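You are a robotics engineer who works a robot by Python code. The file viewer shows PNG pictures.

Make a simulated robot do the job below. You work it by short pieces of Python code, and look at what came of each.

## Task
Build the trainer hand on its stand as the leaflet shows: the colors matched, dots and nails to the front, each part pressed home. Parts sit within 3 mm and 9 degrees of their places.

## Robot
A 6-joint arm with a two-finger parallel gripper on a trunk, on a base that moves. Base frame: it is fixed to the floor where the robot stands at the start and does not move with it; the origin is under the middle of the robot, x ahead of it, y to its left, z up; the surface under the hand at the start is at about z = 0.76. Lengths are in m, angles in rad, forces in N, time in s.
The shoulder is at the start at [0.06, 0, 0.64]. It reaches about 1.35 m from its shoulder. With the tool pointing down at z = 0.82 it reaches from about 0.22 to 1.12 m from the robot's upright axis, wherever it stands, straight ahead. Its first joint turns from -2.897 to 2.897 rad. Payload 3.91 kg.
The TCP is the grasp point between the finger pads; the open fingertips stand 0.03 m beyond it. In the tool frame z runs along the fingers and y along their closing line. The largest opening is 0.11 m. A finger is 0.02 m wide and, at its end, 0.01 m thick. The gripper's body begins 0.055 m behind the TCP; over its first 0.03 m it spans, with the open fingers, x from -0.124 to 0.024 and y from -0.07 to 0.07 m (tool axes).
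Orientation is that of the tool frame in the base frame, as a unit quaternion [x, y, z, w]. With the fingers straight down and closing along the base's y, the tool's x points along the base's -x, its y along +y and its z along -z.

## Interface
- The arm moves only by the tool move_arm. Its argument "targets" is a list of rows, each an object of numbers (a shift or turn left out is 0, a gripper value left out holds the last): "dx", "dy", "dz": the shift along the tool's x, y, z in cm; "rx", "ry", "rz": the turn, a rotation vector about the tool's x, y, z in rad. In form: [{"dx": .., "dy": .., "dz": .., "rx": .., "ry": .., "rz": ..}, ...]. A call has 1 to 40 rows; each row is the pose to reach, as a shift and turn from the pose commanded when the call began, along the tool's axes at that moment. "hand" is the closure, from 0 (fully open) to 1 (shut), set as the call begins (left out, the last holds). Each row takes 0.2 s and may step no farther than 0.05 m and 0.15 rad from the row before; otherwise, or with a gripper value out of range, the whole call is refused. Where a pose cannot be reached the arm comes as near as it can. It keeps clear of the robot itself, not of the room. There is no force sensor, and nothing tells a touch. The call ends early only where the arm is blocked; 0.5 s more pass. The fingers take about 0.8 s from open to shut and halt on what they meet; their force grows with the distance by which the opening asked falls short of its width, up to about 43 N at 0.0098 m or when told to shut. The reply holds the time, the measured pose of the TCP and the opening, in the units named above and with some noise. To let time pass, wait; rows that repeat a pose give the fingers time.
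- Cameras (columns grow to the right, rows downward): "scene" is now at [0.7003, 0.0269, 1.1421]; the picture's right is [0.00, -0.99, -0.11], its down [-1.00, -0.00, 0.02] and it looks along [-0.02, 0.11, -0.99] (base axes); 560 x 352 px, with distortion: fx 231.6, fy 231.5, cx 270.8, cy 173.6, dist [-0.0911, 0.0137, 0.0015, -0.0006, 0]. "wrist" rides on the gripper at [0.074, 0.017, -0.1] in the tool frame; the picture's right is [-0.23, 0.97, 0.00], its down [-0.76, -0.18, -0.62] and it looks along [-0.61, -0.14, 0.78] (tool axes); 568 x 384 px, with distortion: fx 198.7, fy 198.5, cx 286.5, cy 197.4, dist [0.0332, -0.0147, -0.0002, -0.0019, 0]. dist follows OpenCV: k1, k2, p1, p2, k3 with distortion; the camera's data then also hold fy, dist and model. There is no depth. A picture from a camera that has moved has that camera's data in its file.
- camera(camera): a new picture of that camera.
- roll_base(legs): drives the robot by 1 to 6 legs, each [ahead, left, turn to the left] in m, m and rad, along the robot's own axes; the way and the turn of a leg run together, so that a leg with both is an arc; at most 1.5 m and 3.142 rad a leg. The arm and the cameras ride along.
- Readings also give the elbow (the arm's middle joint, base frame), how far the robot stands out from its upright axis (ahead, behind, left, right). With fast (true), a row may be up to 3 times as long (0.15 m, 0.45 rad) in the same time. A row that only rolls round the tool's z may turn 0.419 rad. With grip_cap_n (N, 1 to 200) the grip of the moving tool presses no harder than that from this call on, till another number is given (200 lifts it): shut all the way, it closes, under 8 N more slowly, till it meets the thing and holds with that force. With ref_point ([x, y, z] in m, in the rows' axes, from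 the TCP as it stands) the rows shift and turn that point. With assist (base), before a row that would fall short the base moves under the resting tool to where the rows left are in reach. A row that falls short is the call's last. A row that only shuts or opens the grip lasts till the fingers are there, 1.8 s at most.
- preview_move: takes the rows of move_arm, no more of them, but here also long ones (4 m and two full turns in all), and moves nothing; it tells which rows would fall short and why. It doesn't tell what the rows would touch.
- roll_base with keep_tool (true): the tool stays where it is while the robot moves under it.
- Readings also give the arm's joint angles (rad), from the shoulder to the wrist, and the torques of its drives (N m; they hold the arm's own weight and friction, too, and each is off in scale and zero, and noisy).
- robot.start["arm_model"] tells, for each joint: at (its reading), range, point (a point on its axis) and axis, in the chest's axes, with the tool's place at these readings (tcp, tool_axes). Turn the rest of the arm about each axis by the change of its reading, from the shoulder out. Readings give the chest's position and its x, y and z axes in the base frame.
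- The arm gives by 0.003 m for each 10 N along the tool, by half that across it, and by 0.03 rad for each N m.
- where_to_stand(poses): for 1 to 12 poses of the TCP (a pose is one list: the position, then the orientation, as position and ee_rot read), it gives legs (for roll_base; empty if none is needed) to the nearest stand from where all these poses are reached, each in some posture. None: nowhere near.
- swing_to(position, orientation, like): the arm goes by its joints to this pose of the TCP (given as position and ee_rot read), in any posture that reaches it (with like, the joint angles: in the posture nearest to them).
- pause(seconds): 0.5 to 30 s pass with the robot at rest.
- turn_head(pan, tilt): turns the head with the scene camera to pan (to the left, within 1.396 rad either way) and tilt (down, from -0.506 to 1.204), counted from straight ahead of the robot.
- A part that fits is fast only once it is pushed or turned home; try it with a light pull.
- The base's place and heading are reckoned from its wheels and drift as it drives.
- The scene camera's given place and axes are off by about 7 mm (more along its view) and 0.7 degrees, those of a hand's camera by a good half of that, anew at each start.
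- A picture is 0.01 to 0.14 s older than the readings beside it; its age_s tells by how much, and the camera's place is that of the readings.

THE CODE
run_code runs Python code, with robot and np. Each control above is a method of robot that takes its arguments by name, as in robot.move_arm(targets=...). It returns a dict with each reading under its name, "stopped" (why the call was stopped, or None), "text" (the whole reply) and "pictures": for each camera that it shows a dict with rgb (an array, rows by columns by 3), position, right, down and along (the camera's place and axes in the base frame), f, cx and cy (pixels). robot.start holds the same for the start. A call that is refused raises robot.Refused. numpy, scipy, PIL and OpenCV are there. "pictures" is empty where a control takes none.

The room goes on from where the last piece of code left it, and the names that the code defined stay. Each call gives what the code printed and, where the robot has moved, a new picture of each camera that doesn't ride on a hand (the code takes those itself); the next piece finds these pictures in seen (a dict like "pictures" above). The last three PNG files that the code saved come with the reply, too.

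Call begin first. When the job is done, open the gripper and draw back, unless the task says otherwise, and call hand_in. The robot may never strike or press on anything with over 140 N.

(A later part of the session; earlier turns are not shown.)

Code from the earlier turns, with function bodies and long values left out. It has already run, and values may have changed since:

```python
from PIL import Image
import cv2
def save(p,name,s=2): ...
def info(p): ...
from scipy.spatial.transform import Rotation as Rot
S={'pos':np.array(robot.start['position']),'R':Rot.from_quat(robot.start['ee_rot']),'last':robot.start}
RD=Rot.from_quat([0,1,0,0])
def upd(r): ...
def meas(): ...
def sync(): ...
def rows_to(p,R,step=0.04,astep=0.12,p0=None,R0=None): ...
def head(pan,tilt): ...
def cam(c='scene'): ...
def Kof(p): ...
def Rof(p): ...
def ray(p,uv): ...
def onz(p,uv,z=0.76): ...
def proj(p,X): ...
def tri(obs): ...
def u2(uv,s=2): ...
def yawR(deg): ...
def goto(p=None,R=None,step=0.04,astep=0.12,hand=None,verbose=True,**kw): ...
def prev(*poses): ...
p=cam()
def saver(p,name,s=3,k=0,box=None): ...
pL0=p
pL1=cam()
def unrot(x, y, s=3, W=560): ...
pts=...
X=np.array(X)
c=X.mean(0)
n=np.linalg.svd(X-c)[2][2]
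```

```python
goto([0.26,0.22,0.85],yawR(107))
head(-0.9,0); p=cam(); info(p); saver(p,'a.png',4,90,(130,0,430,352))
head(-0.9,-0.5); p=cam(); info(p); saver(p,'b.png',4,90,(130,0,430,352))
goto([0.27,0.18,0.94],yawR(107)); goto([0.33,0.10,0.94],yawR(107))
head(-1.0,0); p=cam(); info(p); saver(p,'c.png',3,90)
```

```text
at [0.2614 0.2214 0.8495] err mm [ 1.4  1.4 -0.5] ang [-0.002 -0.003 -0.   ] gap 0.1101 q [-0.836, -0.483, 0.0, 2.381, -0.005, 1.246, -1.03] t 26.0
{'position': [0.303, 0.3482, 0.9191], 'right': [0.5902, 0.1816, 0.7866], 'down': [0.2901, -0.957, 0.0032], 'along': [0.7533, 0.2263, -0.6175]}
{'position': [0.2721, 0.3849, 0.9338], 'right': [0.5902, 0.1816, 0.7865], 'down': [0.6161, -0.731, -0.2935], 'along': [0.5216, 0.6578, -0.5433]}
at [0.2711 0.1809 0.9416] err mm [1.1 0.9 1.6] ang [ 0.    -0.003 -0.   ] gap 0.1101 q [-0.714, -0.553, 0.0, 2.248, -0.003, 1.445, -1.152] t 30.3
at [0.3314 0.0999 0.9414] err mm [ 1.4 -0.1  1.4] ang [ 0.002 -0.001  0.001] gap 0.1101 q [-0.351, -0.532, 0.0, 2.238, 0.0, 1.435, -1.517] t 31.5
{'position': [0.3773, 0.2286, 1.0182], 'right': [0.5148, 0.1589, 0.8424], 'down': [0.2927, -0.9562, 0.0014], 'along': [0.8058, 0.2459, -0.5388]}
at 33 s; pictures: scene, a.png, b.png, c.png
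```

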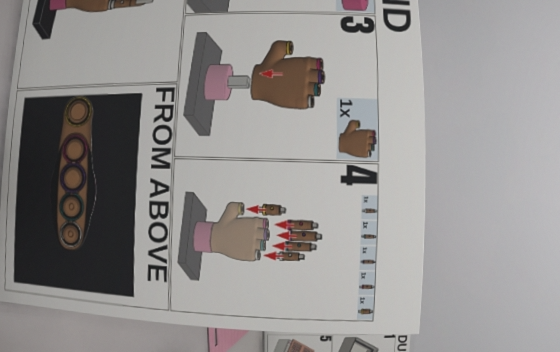

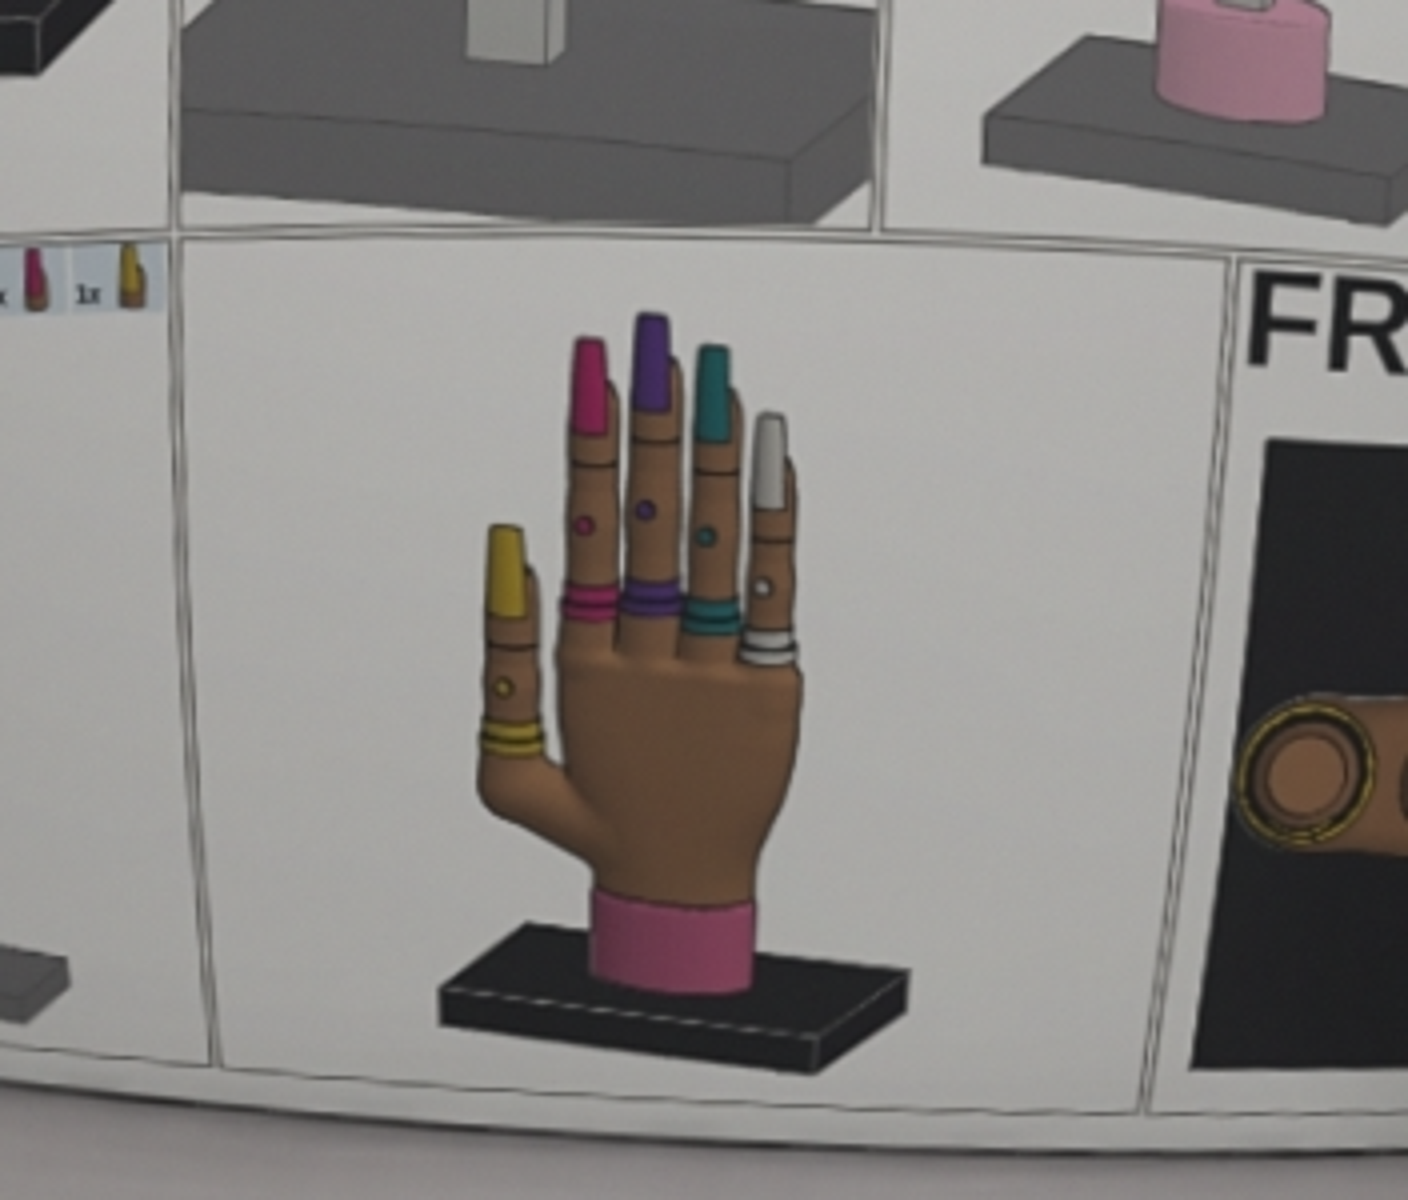

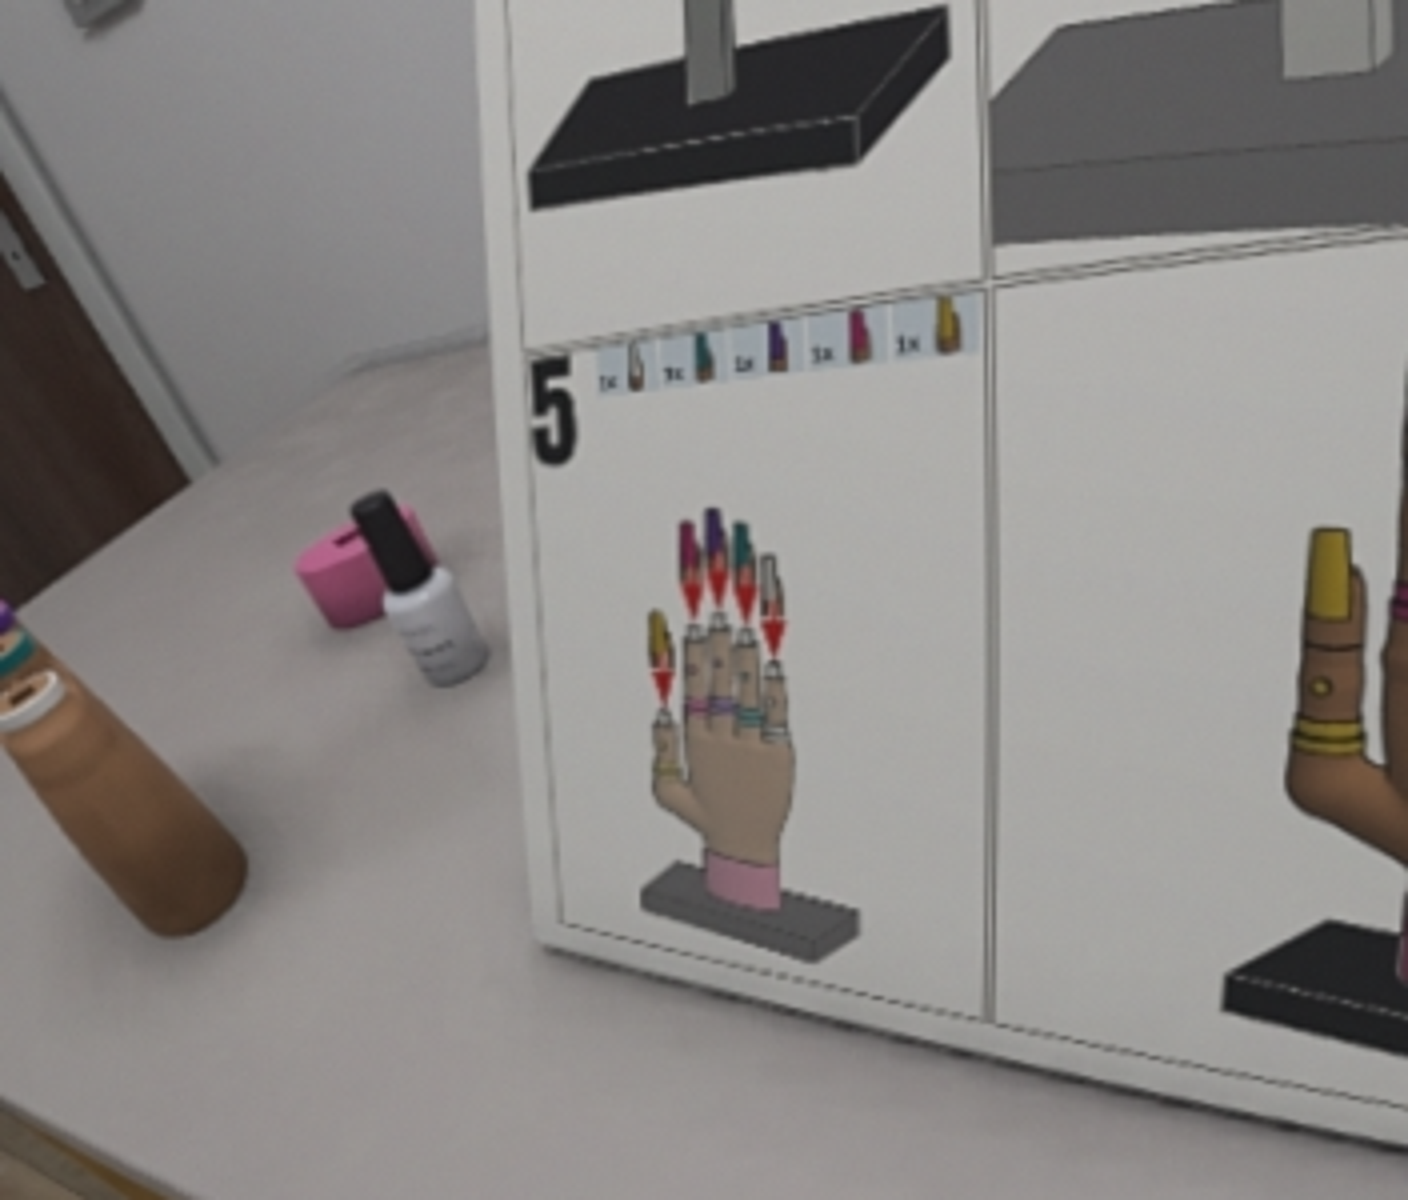

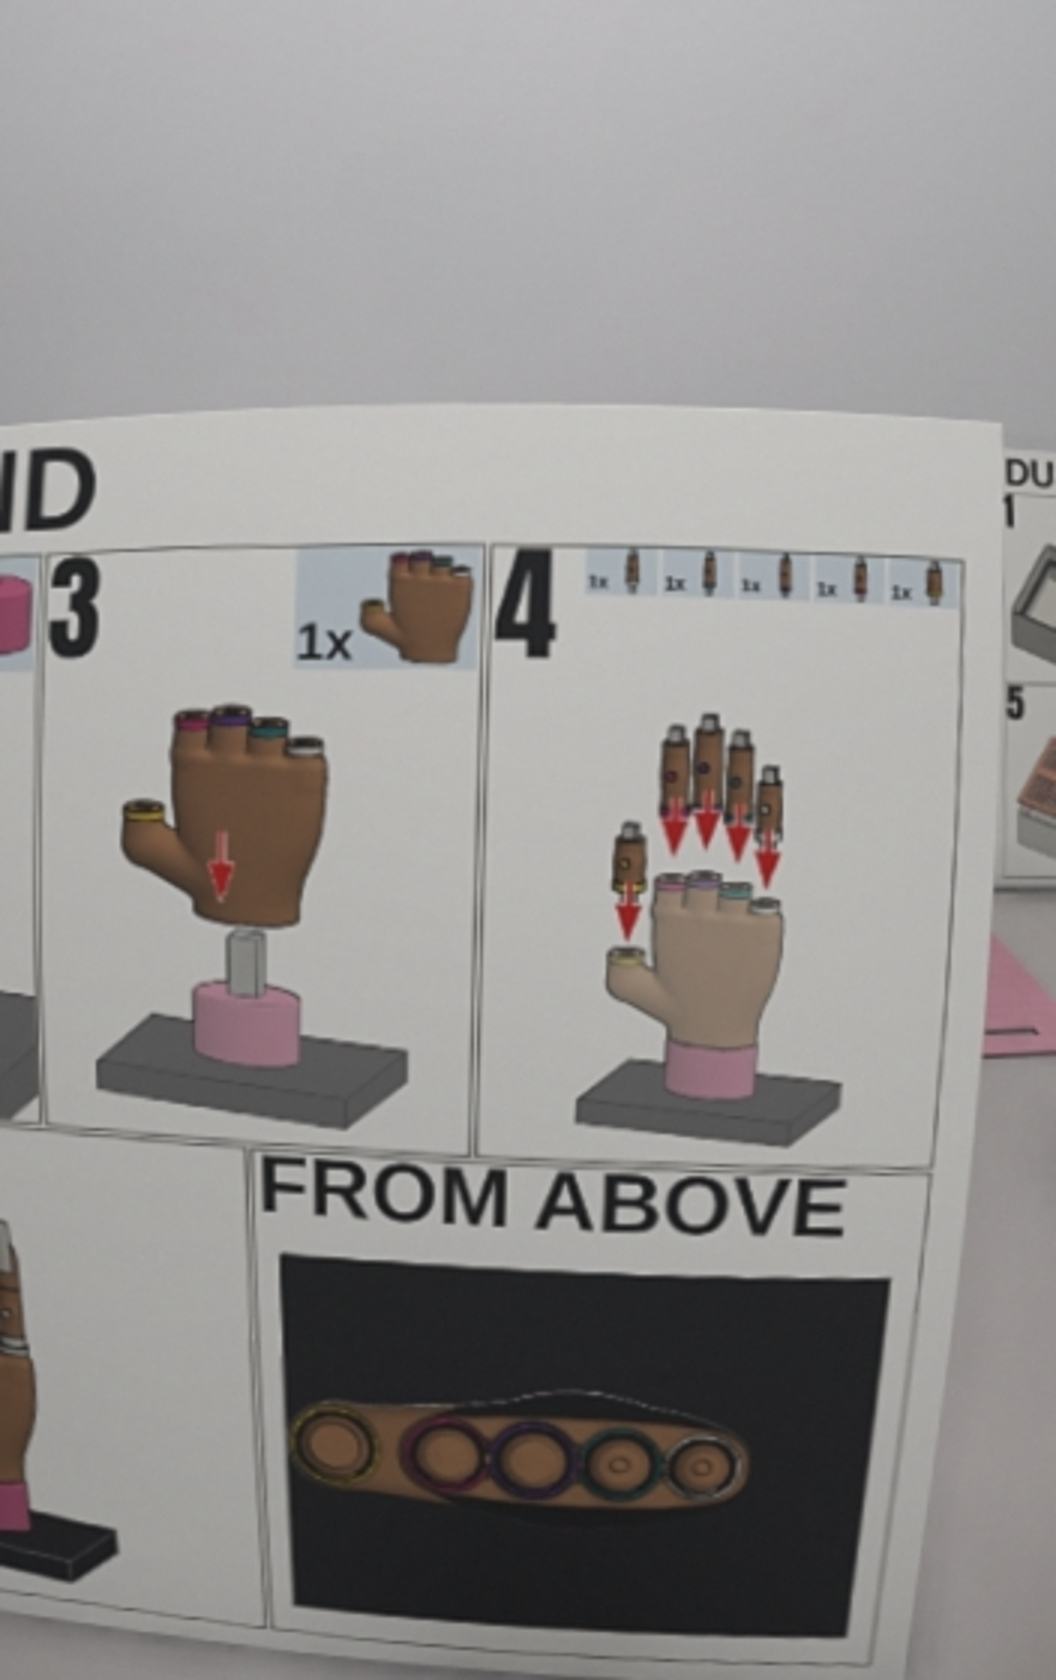

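```python
import os; print(os.cpu_count())
for i in range(5):
    r=robot.pause(seconds=0.5); w=cam('wrist'); s=cam()
    print(r['position'],r['ee_rot'],r['joint angles'],r['joint torques'],r['head pan, tilt'],r['finger_gap'])
    print('   ',w['position'],w['along'],w['right'],s['position'],s['along'])
for i in range(3):
    w=cam('wrist'); print(w['position'],w['along'],w['age_s'],w['rgb'][100,100:103].tolist())
import scipy; print(cv2.__version__,scipy.__version__)
```

```text
2
[0.3313, 0.0999, 0.9414] [0.804, -0.595, 0.001, -0.001] [-0.354, -0.532, 0.0, 2.238, -0.003, 1.433, -1.513] [1.0, 4.88, -0.78, -21.67, 0.05, -0.12, -0.2] [-0.998, -0.002] 0.1101
    [0.3367 0.0232 1.0415] [-0.0378  0.6204 -0.7834] [-0.9977 -0.0672 -0.005 ] [0.3773 0.2285 1.0182] [ 0.8058  0.2458 -0.5387]
[0.3313, 0.0999, 0.9414] [0.804, -0.595, 0.001, -0.001] [-0.354, -0.532, 0.0, 2.238, -0.003, 1.433, -1.513] [1.13, 4.84, -0.78, -21.94, 0.04, -0.12, -0.17] [-0.998, -0.002] 0.1101
    [0.3367 0.0232 1.0415] [-0.0378  0.6204 -0.7834] [-0.9977 -0.0672 -0.005 ] [0.3773 0.2285 1.0182] [ 0.8058  0.2458 -0.5387]
[0.3313, 0.0999, 0.9414] [0.804, -0.595, 0.001, -0.001] [-0.354, -0.532, 0.0, 2.238, -0.003, 1.433, -1.513] [1.16, 4.89, -0.91, -22.07, 0.03, -0.16, -0.17] [-0.998, -0.002] 0.1101
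    [0.3367 0.0232 1.0415] [-0.0378  0.6204 -0.7834] [-0.9977 -0.0672 -0.005 ] [0.3773 0.2285 1.0182] [ 0.8058  0.2458 -0.5387]
[0.3313, 0.0999, 0.9414] [0.804, -0.595, 0.001, -0.001] [-0.354, -0.532, 0.0, 2.238, -0.003, 1.433, -1.513] [1.12, 4.88, -0.65, -21.94, 0.06, -0.14, -0.17] [-0.998, -0.002] 0.1101
    [0.3367 0.0232 1.0415] [-0.0379  0.6204 -0.7834] [-0.9977 -0.0672 -0.005 ] [0.3773 0.2285 1.0182] [ 0.8058  0.2458 -0.5387]
[0.3313, 0.0999, 0.9414] [0.804, -0.595, 0.001, -0.001] [-0.354, -0.532, 0.0, 2.238, -0.003, 1.433, -1.513] [1.0, 5.2, -0.79, -21.95, 0.03, -0.13, -0.14] [-0.998, -0.002] 0.1101
    [0.3367 0.0232 1.0415] [-0.0379  0.6204 -0.7834] [-0.9977 -0.0672 -0.005 ] [0.3773 0.2285 1.0182] [ 0.8058  0.2458 -0.5387]
[0.3367 0.0232 1.0415] [-0.0379  0.6204 -0.7834] 0.051 [[149, 142, 141], [150, 143, 140], [149, 142, 139]]
[0.3367 0.0232 1.0415] [-0.0379  0.6204 -0.7834] 0.051 [[154, 147, 146], [152, 146, 145], [152, 147, 146]]
[0.3367 0.0232 1.0415] [-0.0379  0.6204 -0.7834] 0.051 [[143, 136, 135], [141, 135, 134], [142, 136, 135]]
4.12.0 1.16.1
at 35 s; pictures: scene
```

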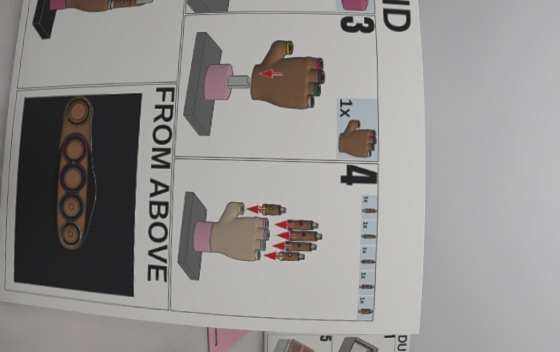

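```python
TH=17.5
RT=Rot.from_euler('z',TH,degrees=True)
def T(u,v,z): return RT.apply([u,v,z])
def Ti(X): return RT.inv().apply(X)
def TR(yaw,tu=0,tv=0):  # yaw from the table normal; then leans about table u, v axes (deg)
    return RT*Rot.from_rotvec(np.radians([tu,tv,0]))*Rot.from_euler('z',yaw,degrees=True)*RD
def shot(c='scene',n=1):
    p=dict(cam(c)); 
    if n>1:
        acc=p['rgb'].astype(float)
        for i in range(n-1): acc+=cam(c)['rgb']
        p['rgb']=np.clip(acc/n+0.5,0,255).astype(np.uint8)
    r=S['last']; p['cam']=c; p['tcp']=np.array(r['position']); p['quat']=np.array(r['ee_rot']); p['head']=r['head pan, tilt']; p['q']=r['joint angles']
    return p
def rest(t=0.5): return upd(robot.pause(seconds=t))
goto([0.33,0.08,1.2],yawR(90)); goto(T(0.58,-0.35,1.15),TR(0))
head(0,-0.5); rest()
CAL=[]
a=shot('scene',3); b=shot('wrist',3); CAL+=[a,b]
save(a,'a.png'); save(b,'b.png')
```

```text
at [0.3309 0.0818 1.2017] err mm [0.9 1.8 1.7] ang [-0.001 -0.007  0.   ] gap 0.1101 q [-0.291, -0.464, 0.0, 1.714, -0.002, 1.887, -1.279] t 37.3
at [ 0.6592 -0.1579  1.1493] err mm [ 0.8  1.5 -0.7] ang [-0.001 -0.004 -0.002] gap 0.1101 q [0.26, 0.059, 0.0, 1.36, 0.002, 1.716, -0.565] t 40.8
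at 43 s; pictures: scene, a.png, b.png
```

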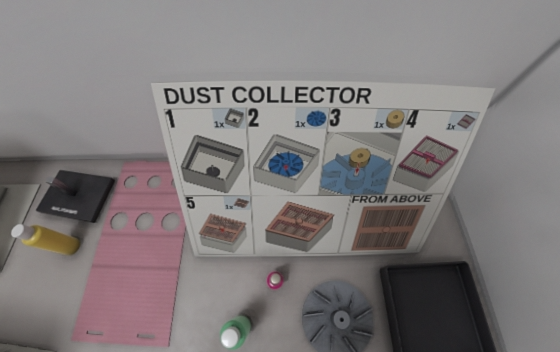

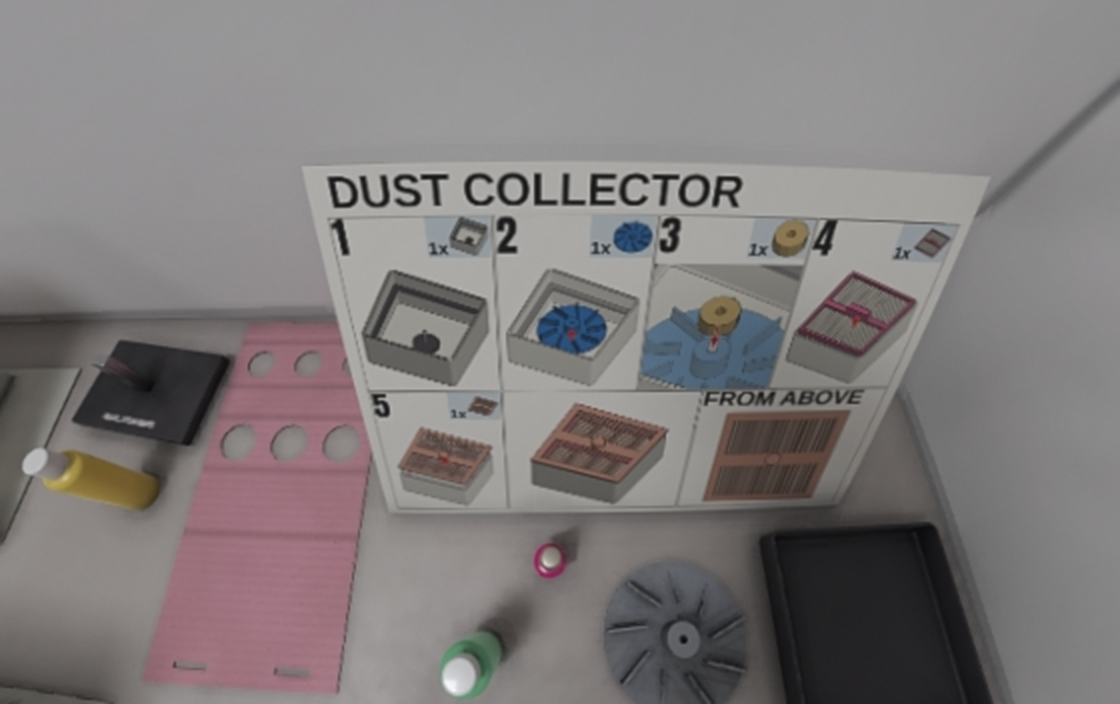

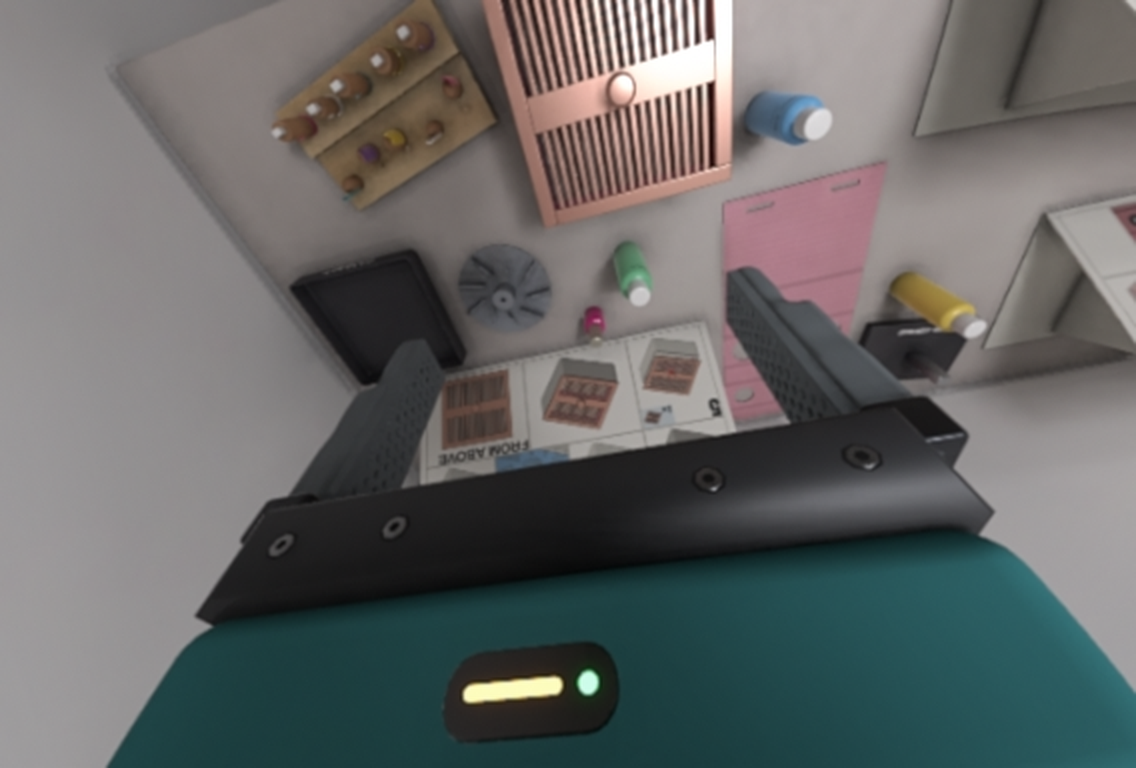

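```python
def headcam(pan,tilt):
    d=np.array([np.sin(tilt),np.sin(pan)*np.cos(tilt),np.cos(pan)*np.cos(tilt)])
    up=np.array([-np.cos(tilt),np.sin(pan)*np.sin(tilt),np.cos(pan)*np.sin(tilt)])
    return np.array([-0.086,0,-0.13])+0.098*d+0.024*up,d
def aim(X):
    x=S['R'].inv().apply(np.array(X)-S['pos'])-np.array([-0.086,0,-0.13])
    pan=np.arctan2(x[1],x[2]); r=np.linalg.norm(x); tilt=np.arcsin(x[0]/r)+np.arcsin(0.024/r)
    return float(np.clip(pan,-1.39,1.39)),float(np.clip(tilt,-0.5,1.2))
def look(X,n=3):
    head(*aim(X)); rest(); return shot('scene',n)
print(Ti(onz(a,u2([(390,514),(835,506)]))))
CC=T(0.90,-0.40,0.88)
poses=[((0.62,-0.38,1.03),(0,0,-30)),((0.68,-0.38,1.03),(0,0,-45)),((0.68,-0.30,1.05),(40,0,-15)),((0.70,-0.42,1.05),(85,0,0)),((0.70,-0.45,1.10),(85,15,-20)),((0.70,-0.40,1.08),(140,0,0))]
for pp,o in poses:
    print(pp,o,prev((T(*pp),TR(*o)))['text'])
```

```text
[[ 0.8036 -0.2092  0.76  ]
 [ 0.8072 -0.6338  0.76  ]]
(0.62, -0.38, 1.03) (0, 0, -30) every row is in reach
(0.68, -0.38, 1.03) (0, 0, -45) every row is in reach
(0.68, -0.3, 1.05) (40, 0, -15) every row is in reach
(0.7, -0.42, 1.05) (85, 0, 0) every row is in reach
(0.7, -0.45, 1.1) (85, 15, -20) every row is in reach
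(0.7, -0.4, 1.08) (140, 0, 0) every row is in reach
at 43 s; pictures: scene
```

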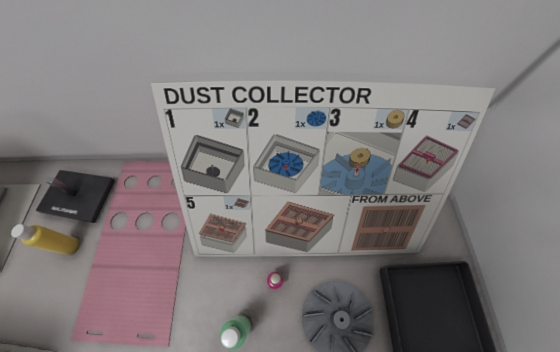

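```python
def sheet(ps,name,cols=3,s=1):
    W=max(p['rgb'].shape[1] for p in ps); H=max(p['rgb'].shape[0] for p in ps)
    rows=(len(ps)+cols-1)//cols; im=np.zeros((rows*H,cols*W,3),np.uint8)
    for i,p in enumerate(ps):
        h,w=p['rgb'].shape[:2]; im[i//cols*H:i//cols*H+h,i%cols*W:i%cols*W+w]=p['rgb']
    Image.fromarray(im).resize((int(im.shape[1]*s),int(im.shape[0]*s)),Image.BICUBIC).save(name)
for pp,o in poses:
    goto(T(*pp),TR(*o))
    CAL.append(look(CC)); CAL.append(shot('wrist',3))
sheet([p for p in CAL if p['cam']=='scene'],'a.png'); sheet([p for p in CAL if p['cam']=='wrist'],'b.png')
print([p['head'] for p in CAL[::2]])
```

```text
at [ 0.7068 -0.1743  1.0332] err mm [1.2 1.7 3.2] ang [ 0.003  0.002 -0.001] gap 0.1101 q [0.36, -0.021, 0.0, 1.716, 0.363, 1.051, -0.78] t 44.4
at [ 0.765  -0.1583  1.0341] err mm [ 2.2 -0.4  4.1] ang [-0.001  0.003  0.001] gap 0.1101 q [0.342, 0.007, 0.0, 1.742, 0.62, 0.82, -0.942] t 47.3
at [ 0.7403 -0.0803  1.0513] err mm [1.6 1.3 1.3] ang [-0.004 -0.002 -0.   ] gap 0.1101 q [0.152, 0.063, 0.0, 1.55, 0.117, 1.288, -1.175] t 51.0
at [ 0.7961 -0.1918  1.053 ] err mm [ 2.2 -1.7  3. ] ang [ 0.    -0.003  0.002] gap 0.1101 q [0.255, 0.281, 0.0, 1.253, 0.002, 1.6, -2.047] t 54.7
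at [ 0.8061 -0.2174  1.103 ] err mm [3.2 1.3 3. ] ang [-0.001 -0.     0.005] gap 0.1101 q [0.394, 0.276, 0.0, 1.204, 0.424, 1.553, -2.171] t 57.6
at [ 0.7874 -0.1707  1.0826] err mm [-0.5  0.3  2.6] ang [-0.    -0.     0.002] gap 0.1101 q [0.23, 0.267, 0.0, 1.222, 0.002, 1.649, -2.985] t 61.6
[[-0.002, -0.499], [-0.051, -0.14], [-0.051, 0.152], [-0.483, 0.113], [-0.583, 0.202], [-0.267, 0.271], [-0.34, 0.532]]
at 63 s; pictures: scene, a.png, b.png
```

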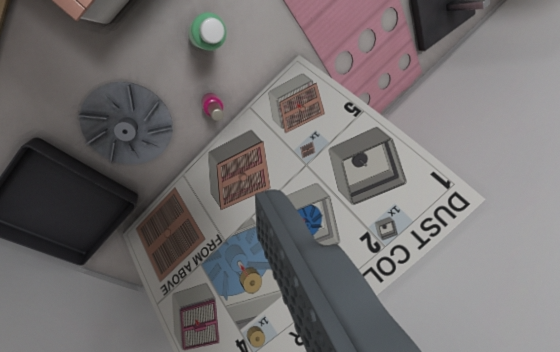

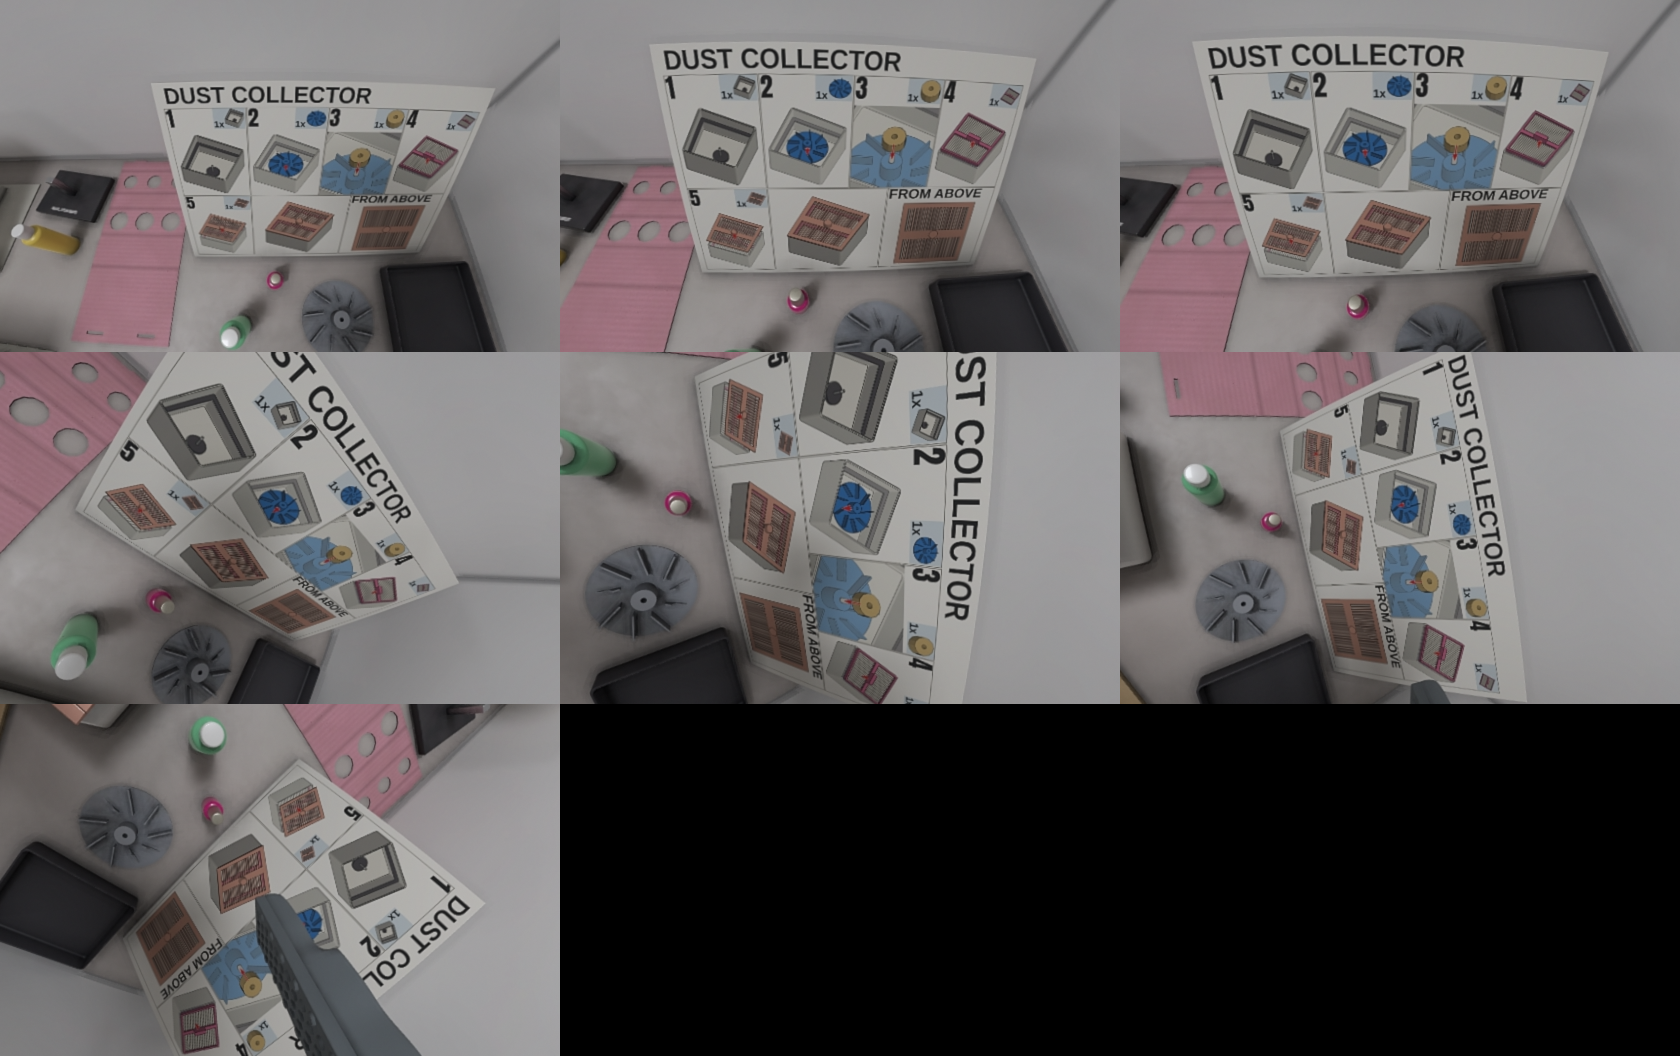

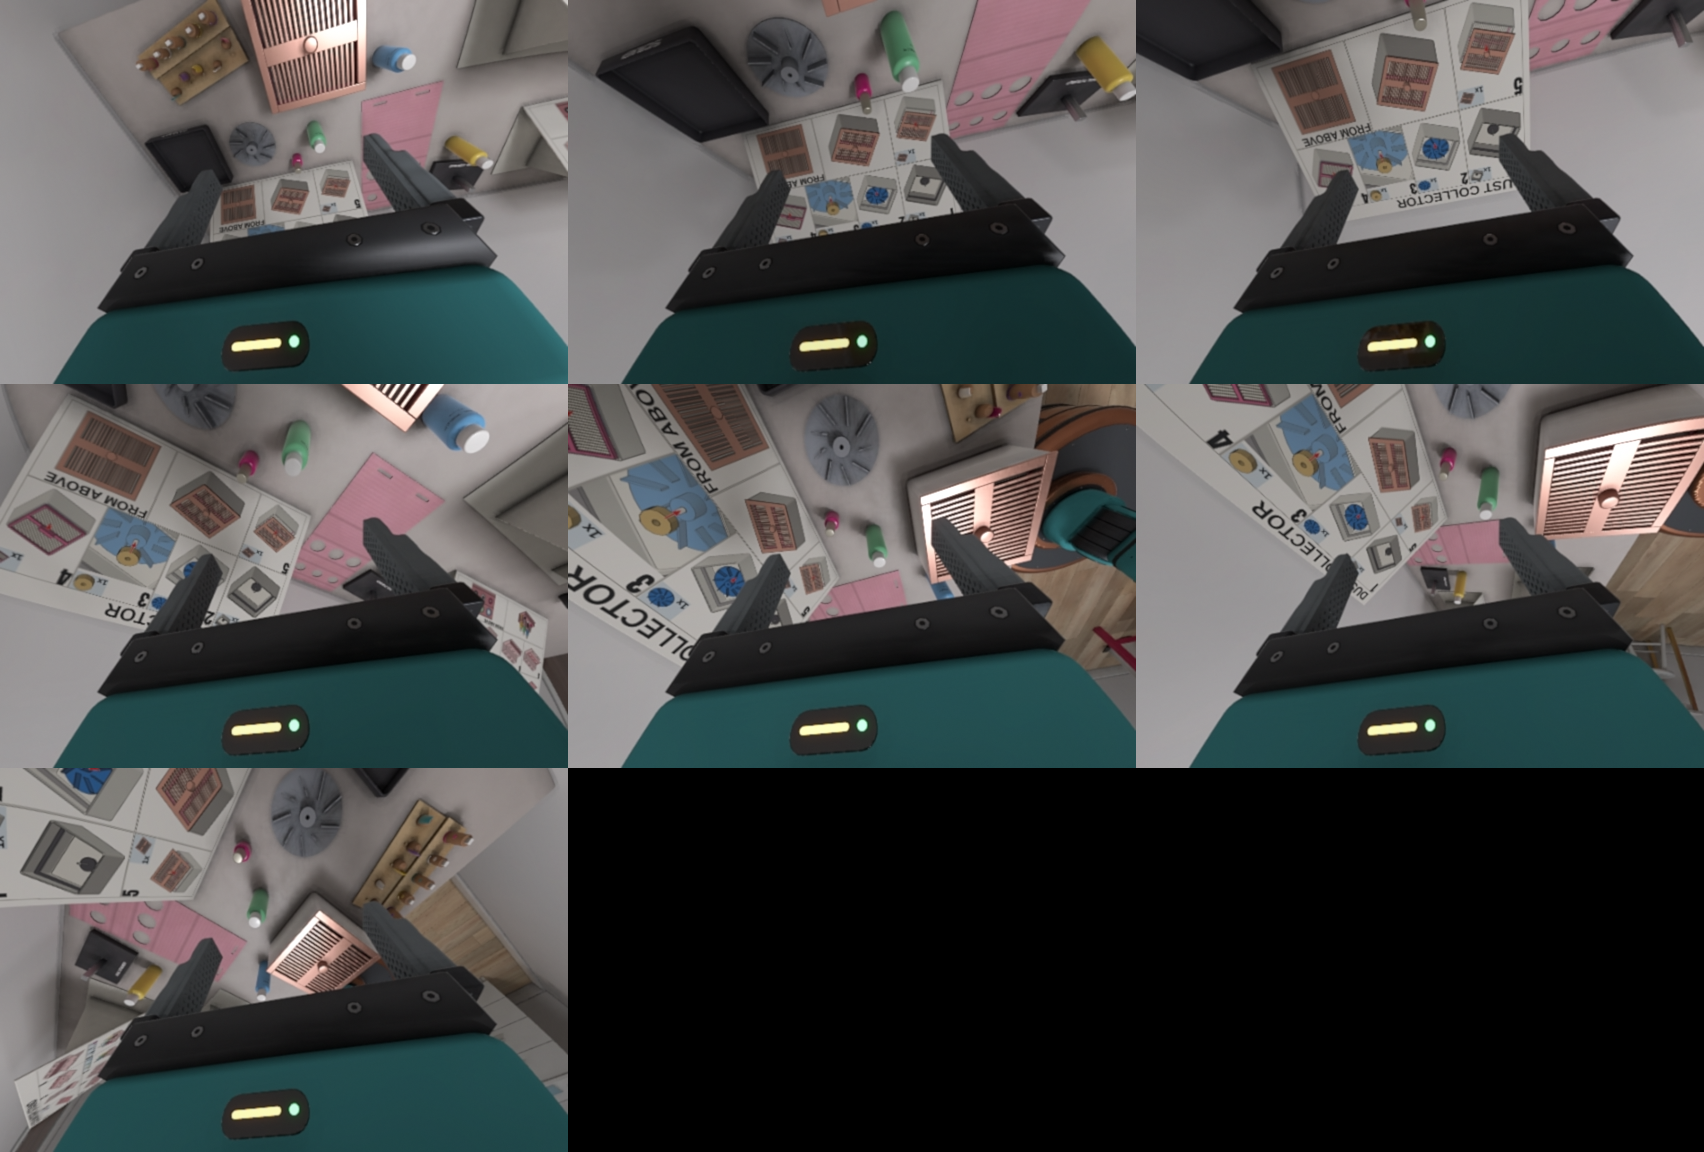

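```python
goto(T(0.66,-0.38,1.08),TR(60))
poses2=[((0.68,-0.40,1.0),(0,0,-60)),((0.70,-0.40,1.03),(-40,0,-30)),((0.72,-0.36,1.03),(-90,0,-10)),((0.70,-0.33,1.08),(-90,-20,-25)),((0.74,-0.38,1.05),(-140,0,0)),((0.72,-0.38,1.03),(-175,0,0))]
for k,(pp,o) in enumerate(poses2):
    t=prev((T(*pp),TR(*o)))['text']
    if 'every row' not in t: print(pp,o,t); continue
    goto(T(*pp),TR(*o))
    CAL.append(look(CC)); CAL.append(shot('wrist',3))
    if k in (0,2,5):
        pn,tl=aim(CC)
        for dp,dt in ((0.35,-0.2),(-0.35,0.15)):
            head(pn+dp,tl+dt); rest(); CAL.append(shot('scene',3))
sheet([p for p in CAL[14:] if p['cam']=='scene'],'a.png'); sheet([p for p in CAL[14:] if p['cam']=='wrist'],'b.png')
import pickle; pickle.dump(CAL,open('cal.pkl','wb'))
```

```text
at [ 0.7443 -0.164   1.0828] err mm [ 0.6 -0.1  2.8] ang [0.    0.    0.003] gap 0.1101 q [0.236, 0.185, 0.0, 1.328, 0.002, 1.625, -1.59] t 66.3
at [ 0.7682 -0.1759  1.0016] err mm [-0.6  1.1  1.6] ang [-0.  0.  0.] gap 0.1101 q [0.403, 0.005, 0.0, 1.881, 1.126, 0.674, -1.426] t 69.4
at [ 0.7886 -0.1709  1.0322] err mm [0.7 0.1 2.2] ang [-0.002  0.003 -0.001] gap 0.1101 q [0.309, 0.105, 0.0, 1.573, 0.337, 1.044, -0.023] t 76.9
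at [ 0.7947 -0.127   1.0326] err mm [-0.2 -0.2  2.6] ang [ 0.    -0.009 -0.001] gap 0.1101 q [0.195, 0.194, 0.0, 1.415, 0.087, 1.368, 1.063] t 80.8
at [ 0.7675 -0.1035  1.0833] err mm [0.7 0.7 3.3] ang [ 0.002 -0.004  0.001] gap 0.1101 q [0.106, 0.017, 0.0, 1.588, -0.161, 0.991, 1.21] t 87.8
at [ 0.8211 -0.1389  1.053 ] err mm [1.1 1.  3. ] ang [-0.006 -0.001 -0.002] gap 0.1101 q [0.18, 0.305, 0.0, 1.222, -0.003, 1.607, 1.96] t 91.6
at [ 0.8023 -0.146   1.0322] err mm [ 1.4 -0.1  2.2] ang [-0.001 -0.004 -0.004] gap 0.1101 q [0.194, 0.271, 0.0, 1.309, 0.0, 1.555, 2.557] t 94.9
at 99 s; pictures: scene, a.png, b.png
```

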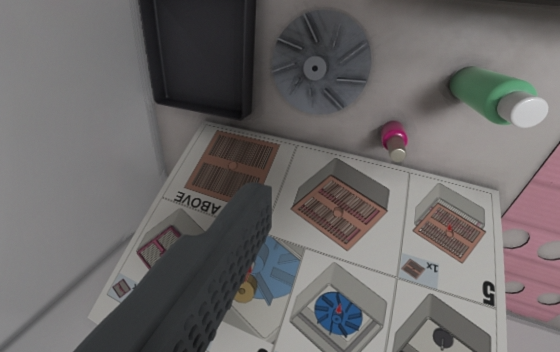

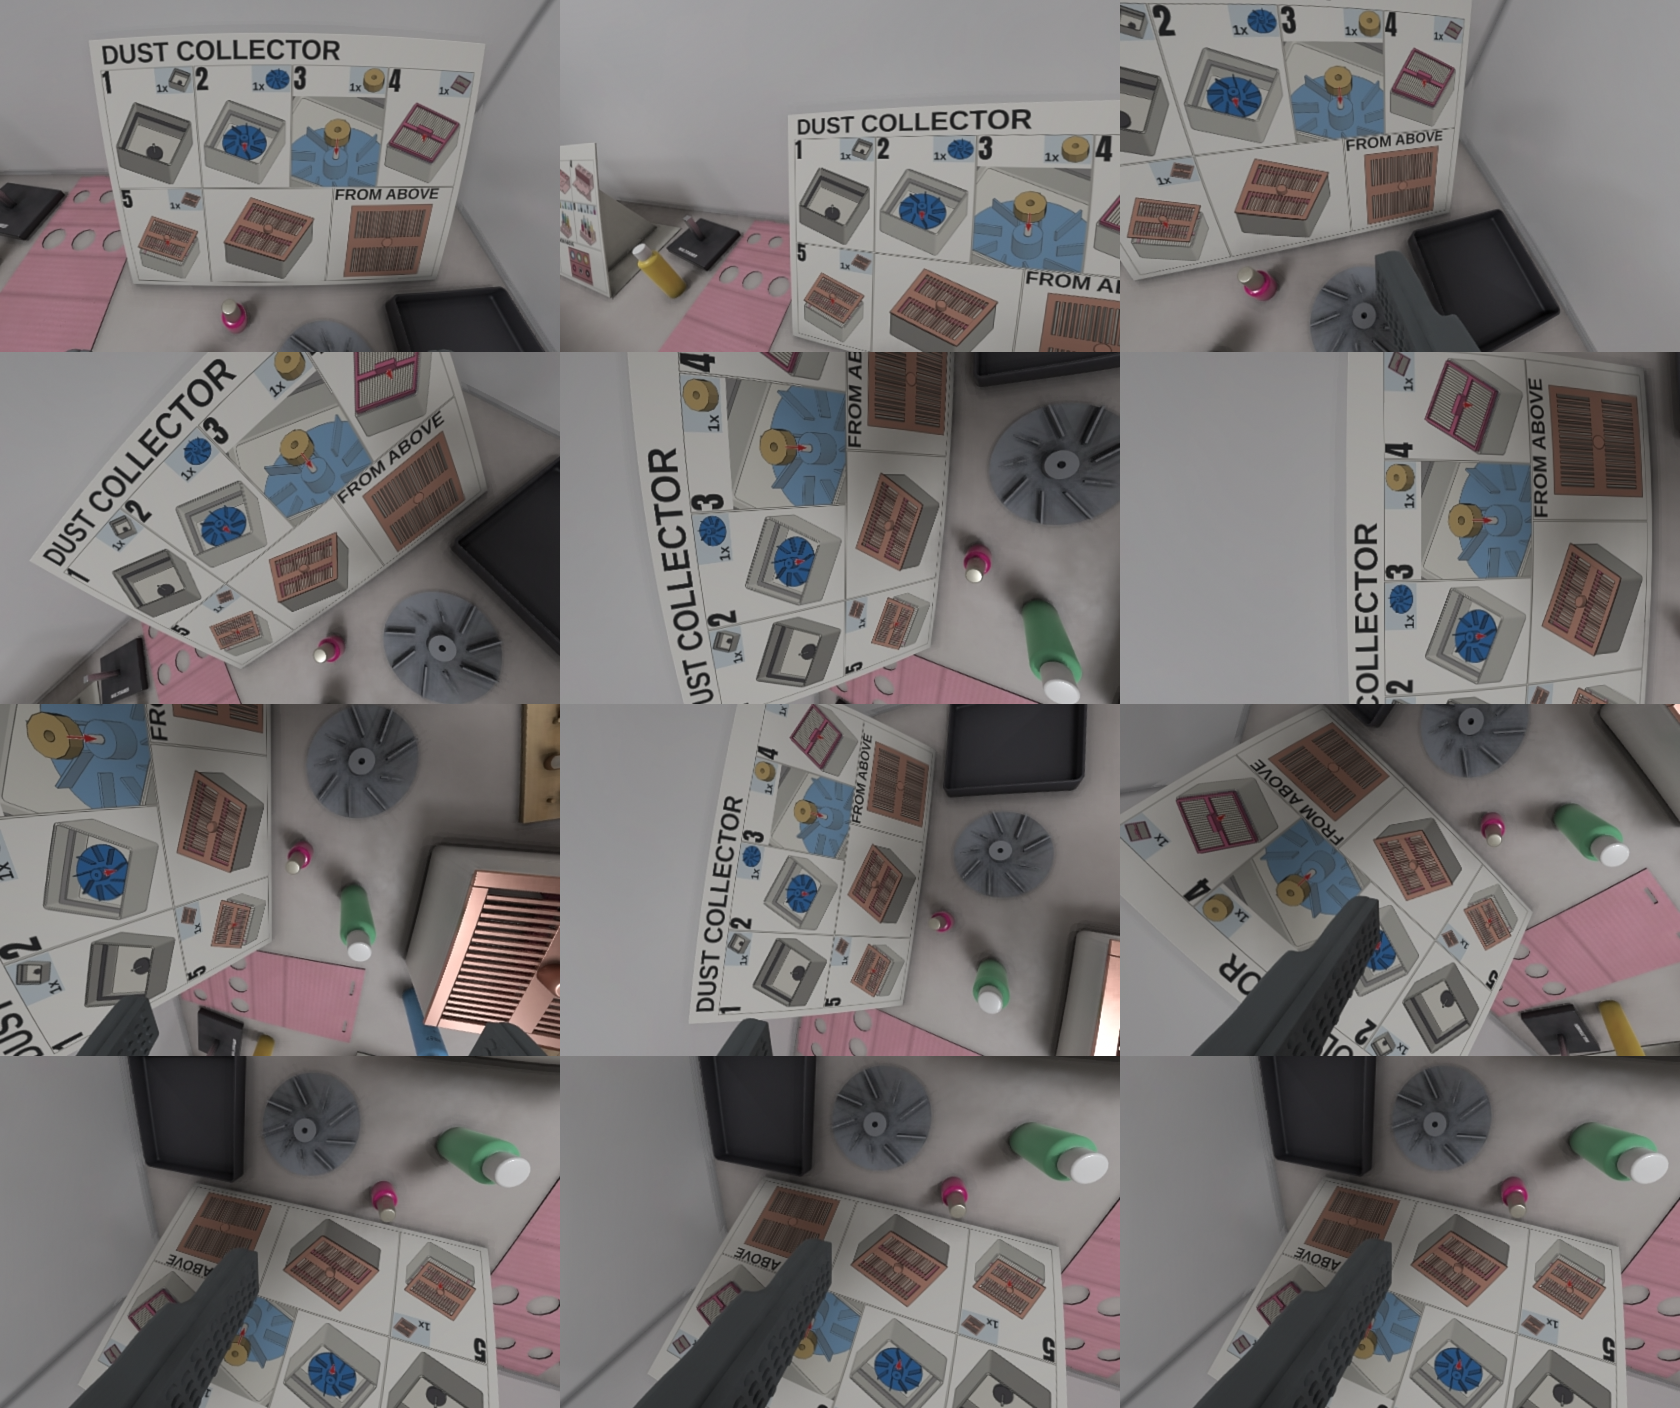

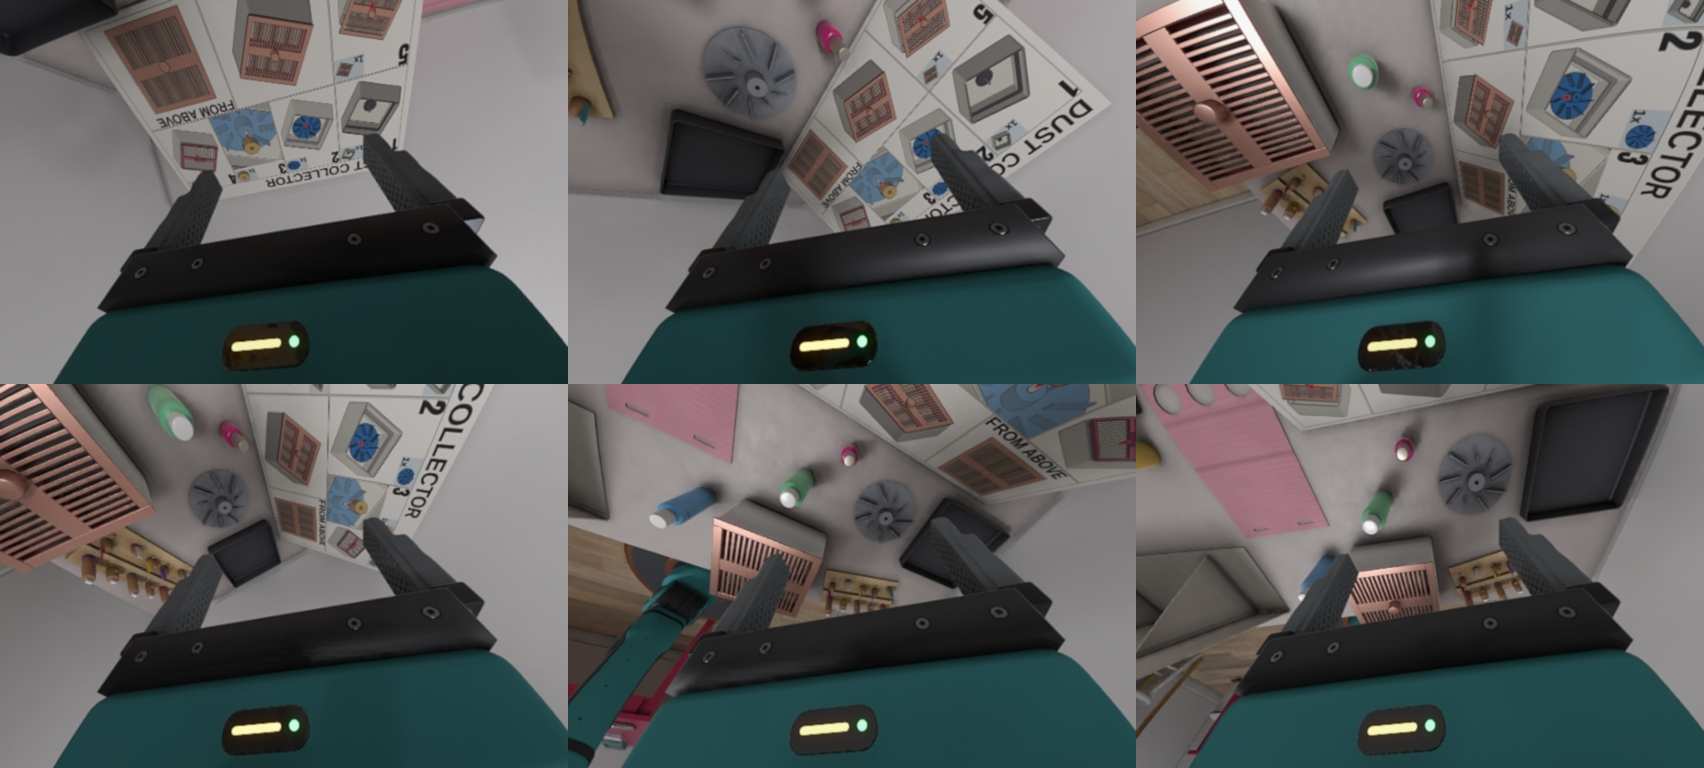

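```python
print([p['head'] for p in CAL[14:] if p['cam']=='scene']); print(aim(CC))
for p in CAL[-4:]: info(p)
print(S['last']['text'])
r=head(0,0.3); print(r['text']); r=rest(1); print(r['head pan, tilt'])
```

```text
[[-0.002, 0.269], [0.353, 0.068], [-0.349, 0.417], [0.173, 0.094], [0.456, 0.202], [0.805, 0.002], [0.105, 0.353], [0.225, 0.295], [0.335, 0.525], [0.335, 0.525], [0.365, 0.543], [0.365, 0.543]]
(0.1265062461024401, 0.8133681353507519)
{'position': [0.7612, -0.1969, 1.0699], 'right': [-0.3605, 0.8722, -0.3306], 'down': [0.7347, 0.4839, 0.4755], 'along': [0.5747, -0.0715, -0.8152]}
{'position': [0.8781, -0.1331, 1.1336], 'right': [0.1628, -0.9866, 0.0018], 'down': [-0.7743, -0.1267, 0.62], 'along': [-0.6115, -0.1023, -0.7846]}
{'position': [0.7637, -0.1985, 1.0713], 'right': [-0.3567, 0.8632, -0.3574], 'down': [0.7193, 0.4978, 0.4845], 'along': [0.5962, -0.0843, -0.7984]}
{'position': [0.7637, -0.1985, 1.0713], 'right': [-0.3567, 0.8632, -0.3574], 'down': [0.7193, 0.4978, 0.4845], 'along': [0.5962, -0.0843, -0.7984]}
clock: 99.5
position: [0.8025, -0.146, 1.0322]
ee_rot: [0.981, 0.194, 0.002, 0.001]
finger_gap: 0.1101
joint angles: [0.194, 0.271, 0.0, 1.309, 0.0, 1.555, 2.555]
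joint torques: [1.12, -41.67, -0.62, -21.6, -0.18, -0.06, -0.17]
elbow: [0.2582, -0.0406, 1.1999]
robot x, y, heading: [-0.0022, -0.0032, -0.004]
stands out: [0.9, 0.305, 0.305, 0.305]
chest position: [0.062, -0.0003, 0.6394]
chest axes: [[1.0, 0.0, -0.0042], [0.0, 1.0, 0.0007], [0.0042, -0.0007, 1.0]]
head pan, tilt: [0.365, 0.543]
clock: 100.7
position: [0.8025, -0.146, 1.0322]
ee_rot: [0.981, 0.194, 0.002, 0.001]
finger_gap: 0.1101
joint angles: [0.194, 0.271, 0.0, 1.309, 0.0, 1.555, 2.555]
joint torques: [1.33, -41.52, -0.86, -21.76, -0.13, 0.0, -0.18]
elbow: [0.2582, -0.0406, 1.1999]
robot x, y, heading: [-0.0022, -0.0032, -0.004]
stands out: [0.9, 0.305, 0.305, 0.305]
chest position: [0.062, -0.0003, 0.6394]
chest axes: [[1.0, 0.0, -0.0042], [0.0, 1.0, 0.0007], [0.0042, -0.0007, 1.0]]
head pan, tilt: [-0.002, 0.3]
[-0.002, 0.3]
at 102 s; pictures: scene
```

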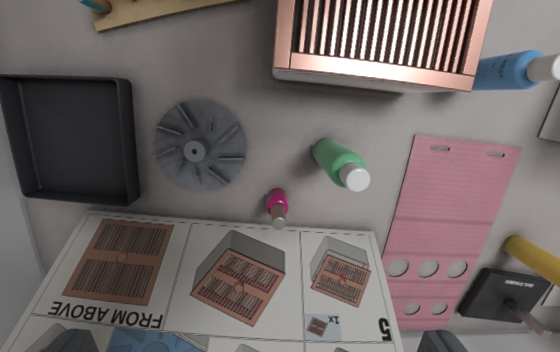

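```python
for t in (0.4,0.5,0.56):
    r=head(0,t); print(t,r['head pan, tilt'],r['stopped'],[l for l in r['text'].split('\n') if l.split(':')[0] not in ('clock','position','ee_rot','finger_gap','joint angles','joint torques','elbow','robot x, y, heading','stands out','chest position','chest axes')])
save(shot('scene',3),'a.png')
```

```text
0.4 [-0.002, 0.401] None ['head pan, tilt: [-0.002, 0.401]']
0.5 [-0.002, 0.497] None ['head pan, tilt: [-0.002, 0.497]']
0.56 [-0.002, 0.539] None ['head pan, tilt: [-0.002, 0.539]']
at 105 s; pictures: scene, a.png
```

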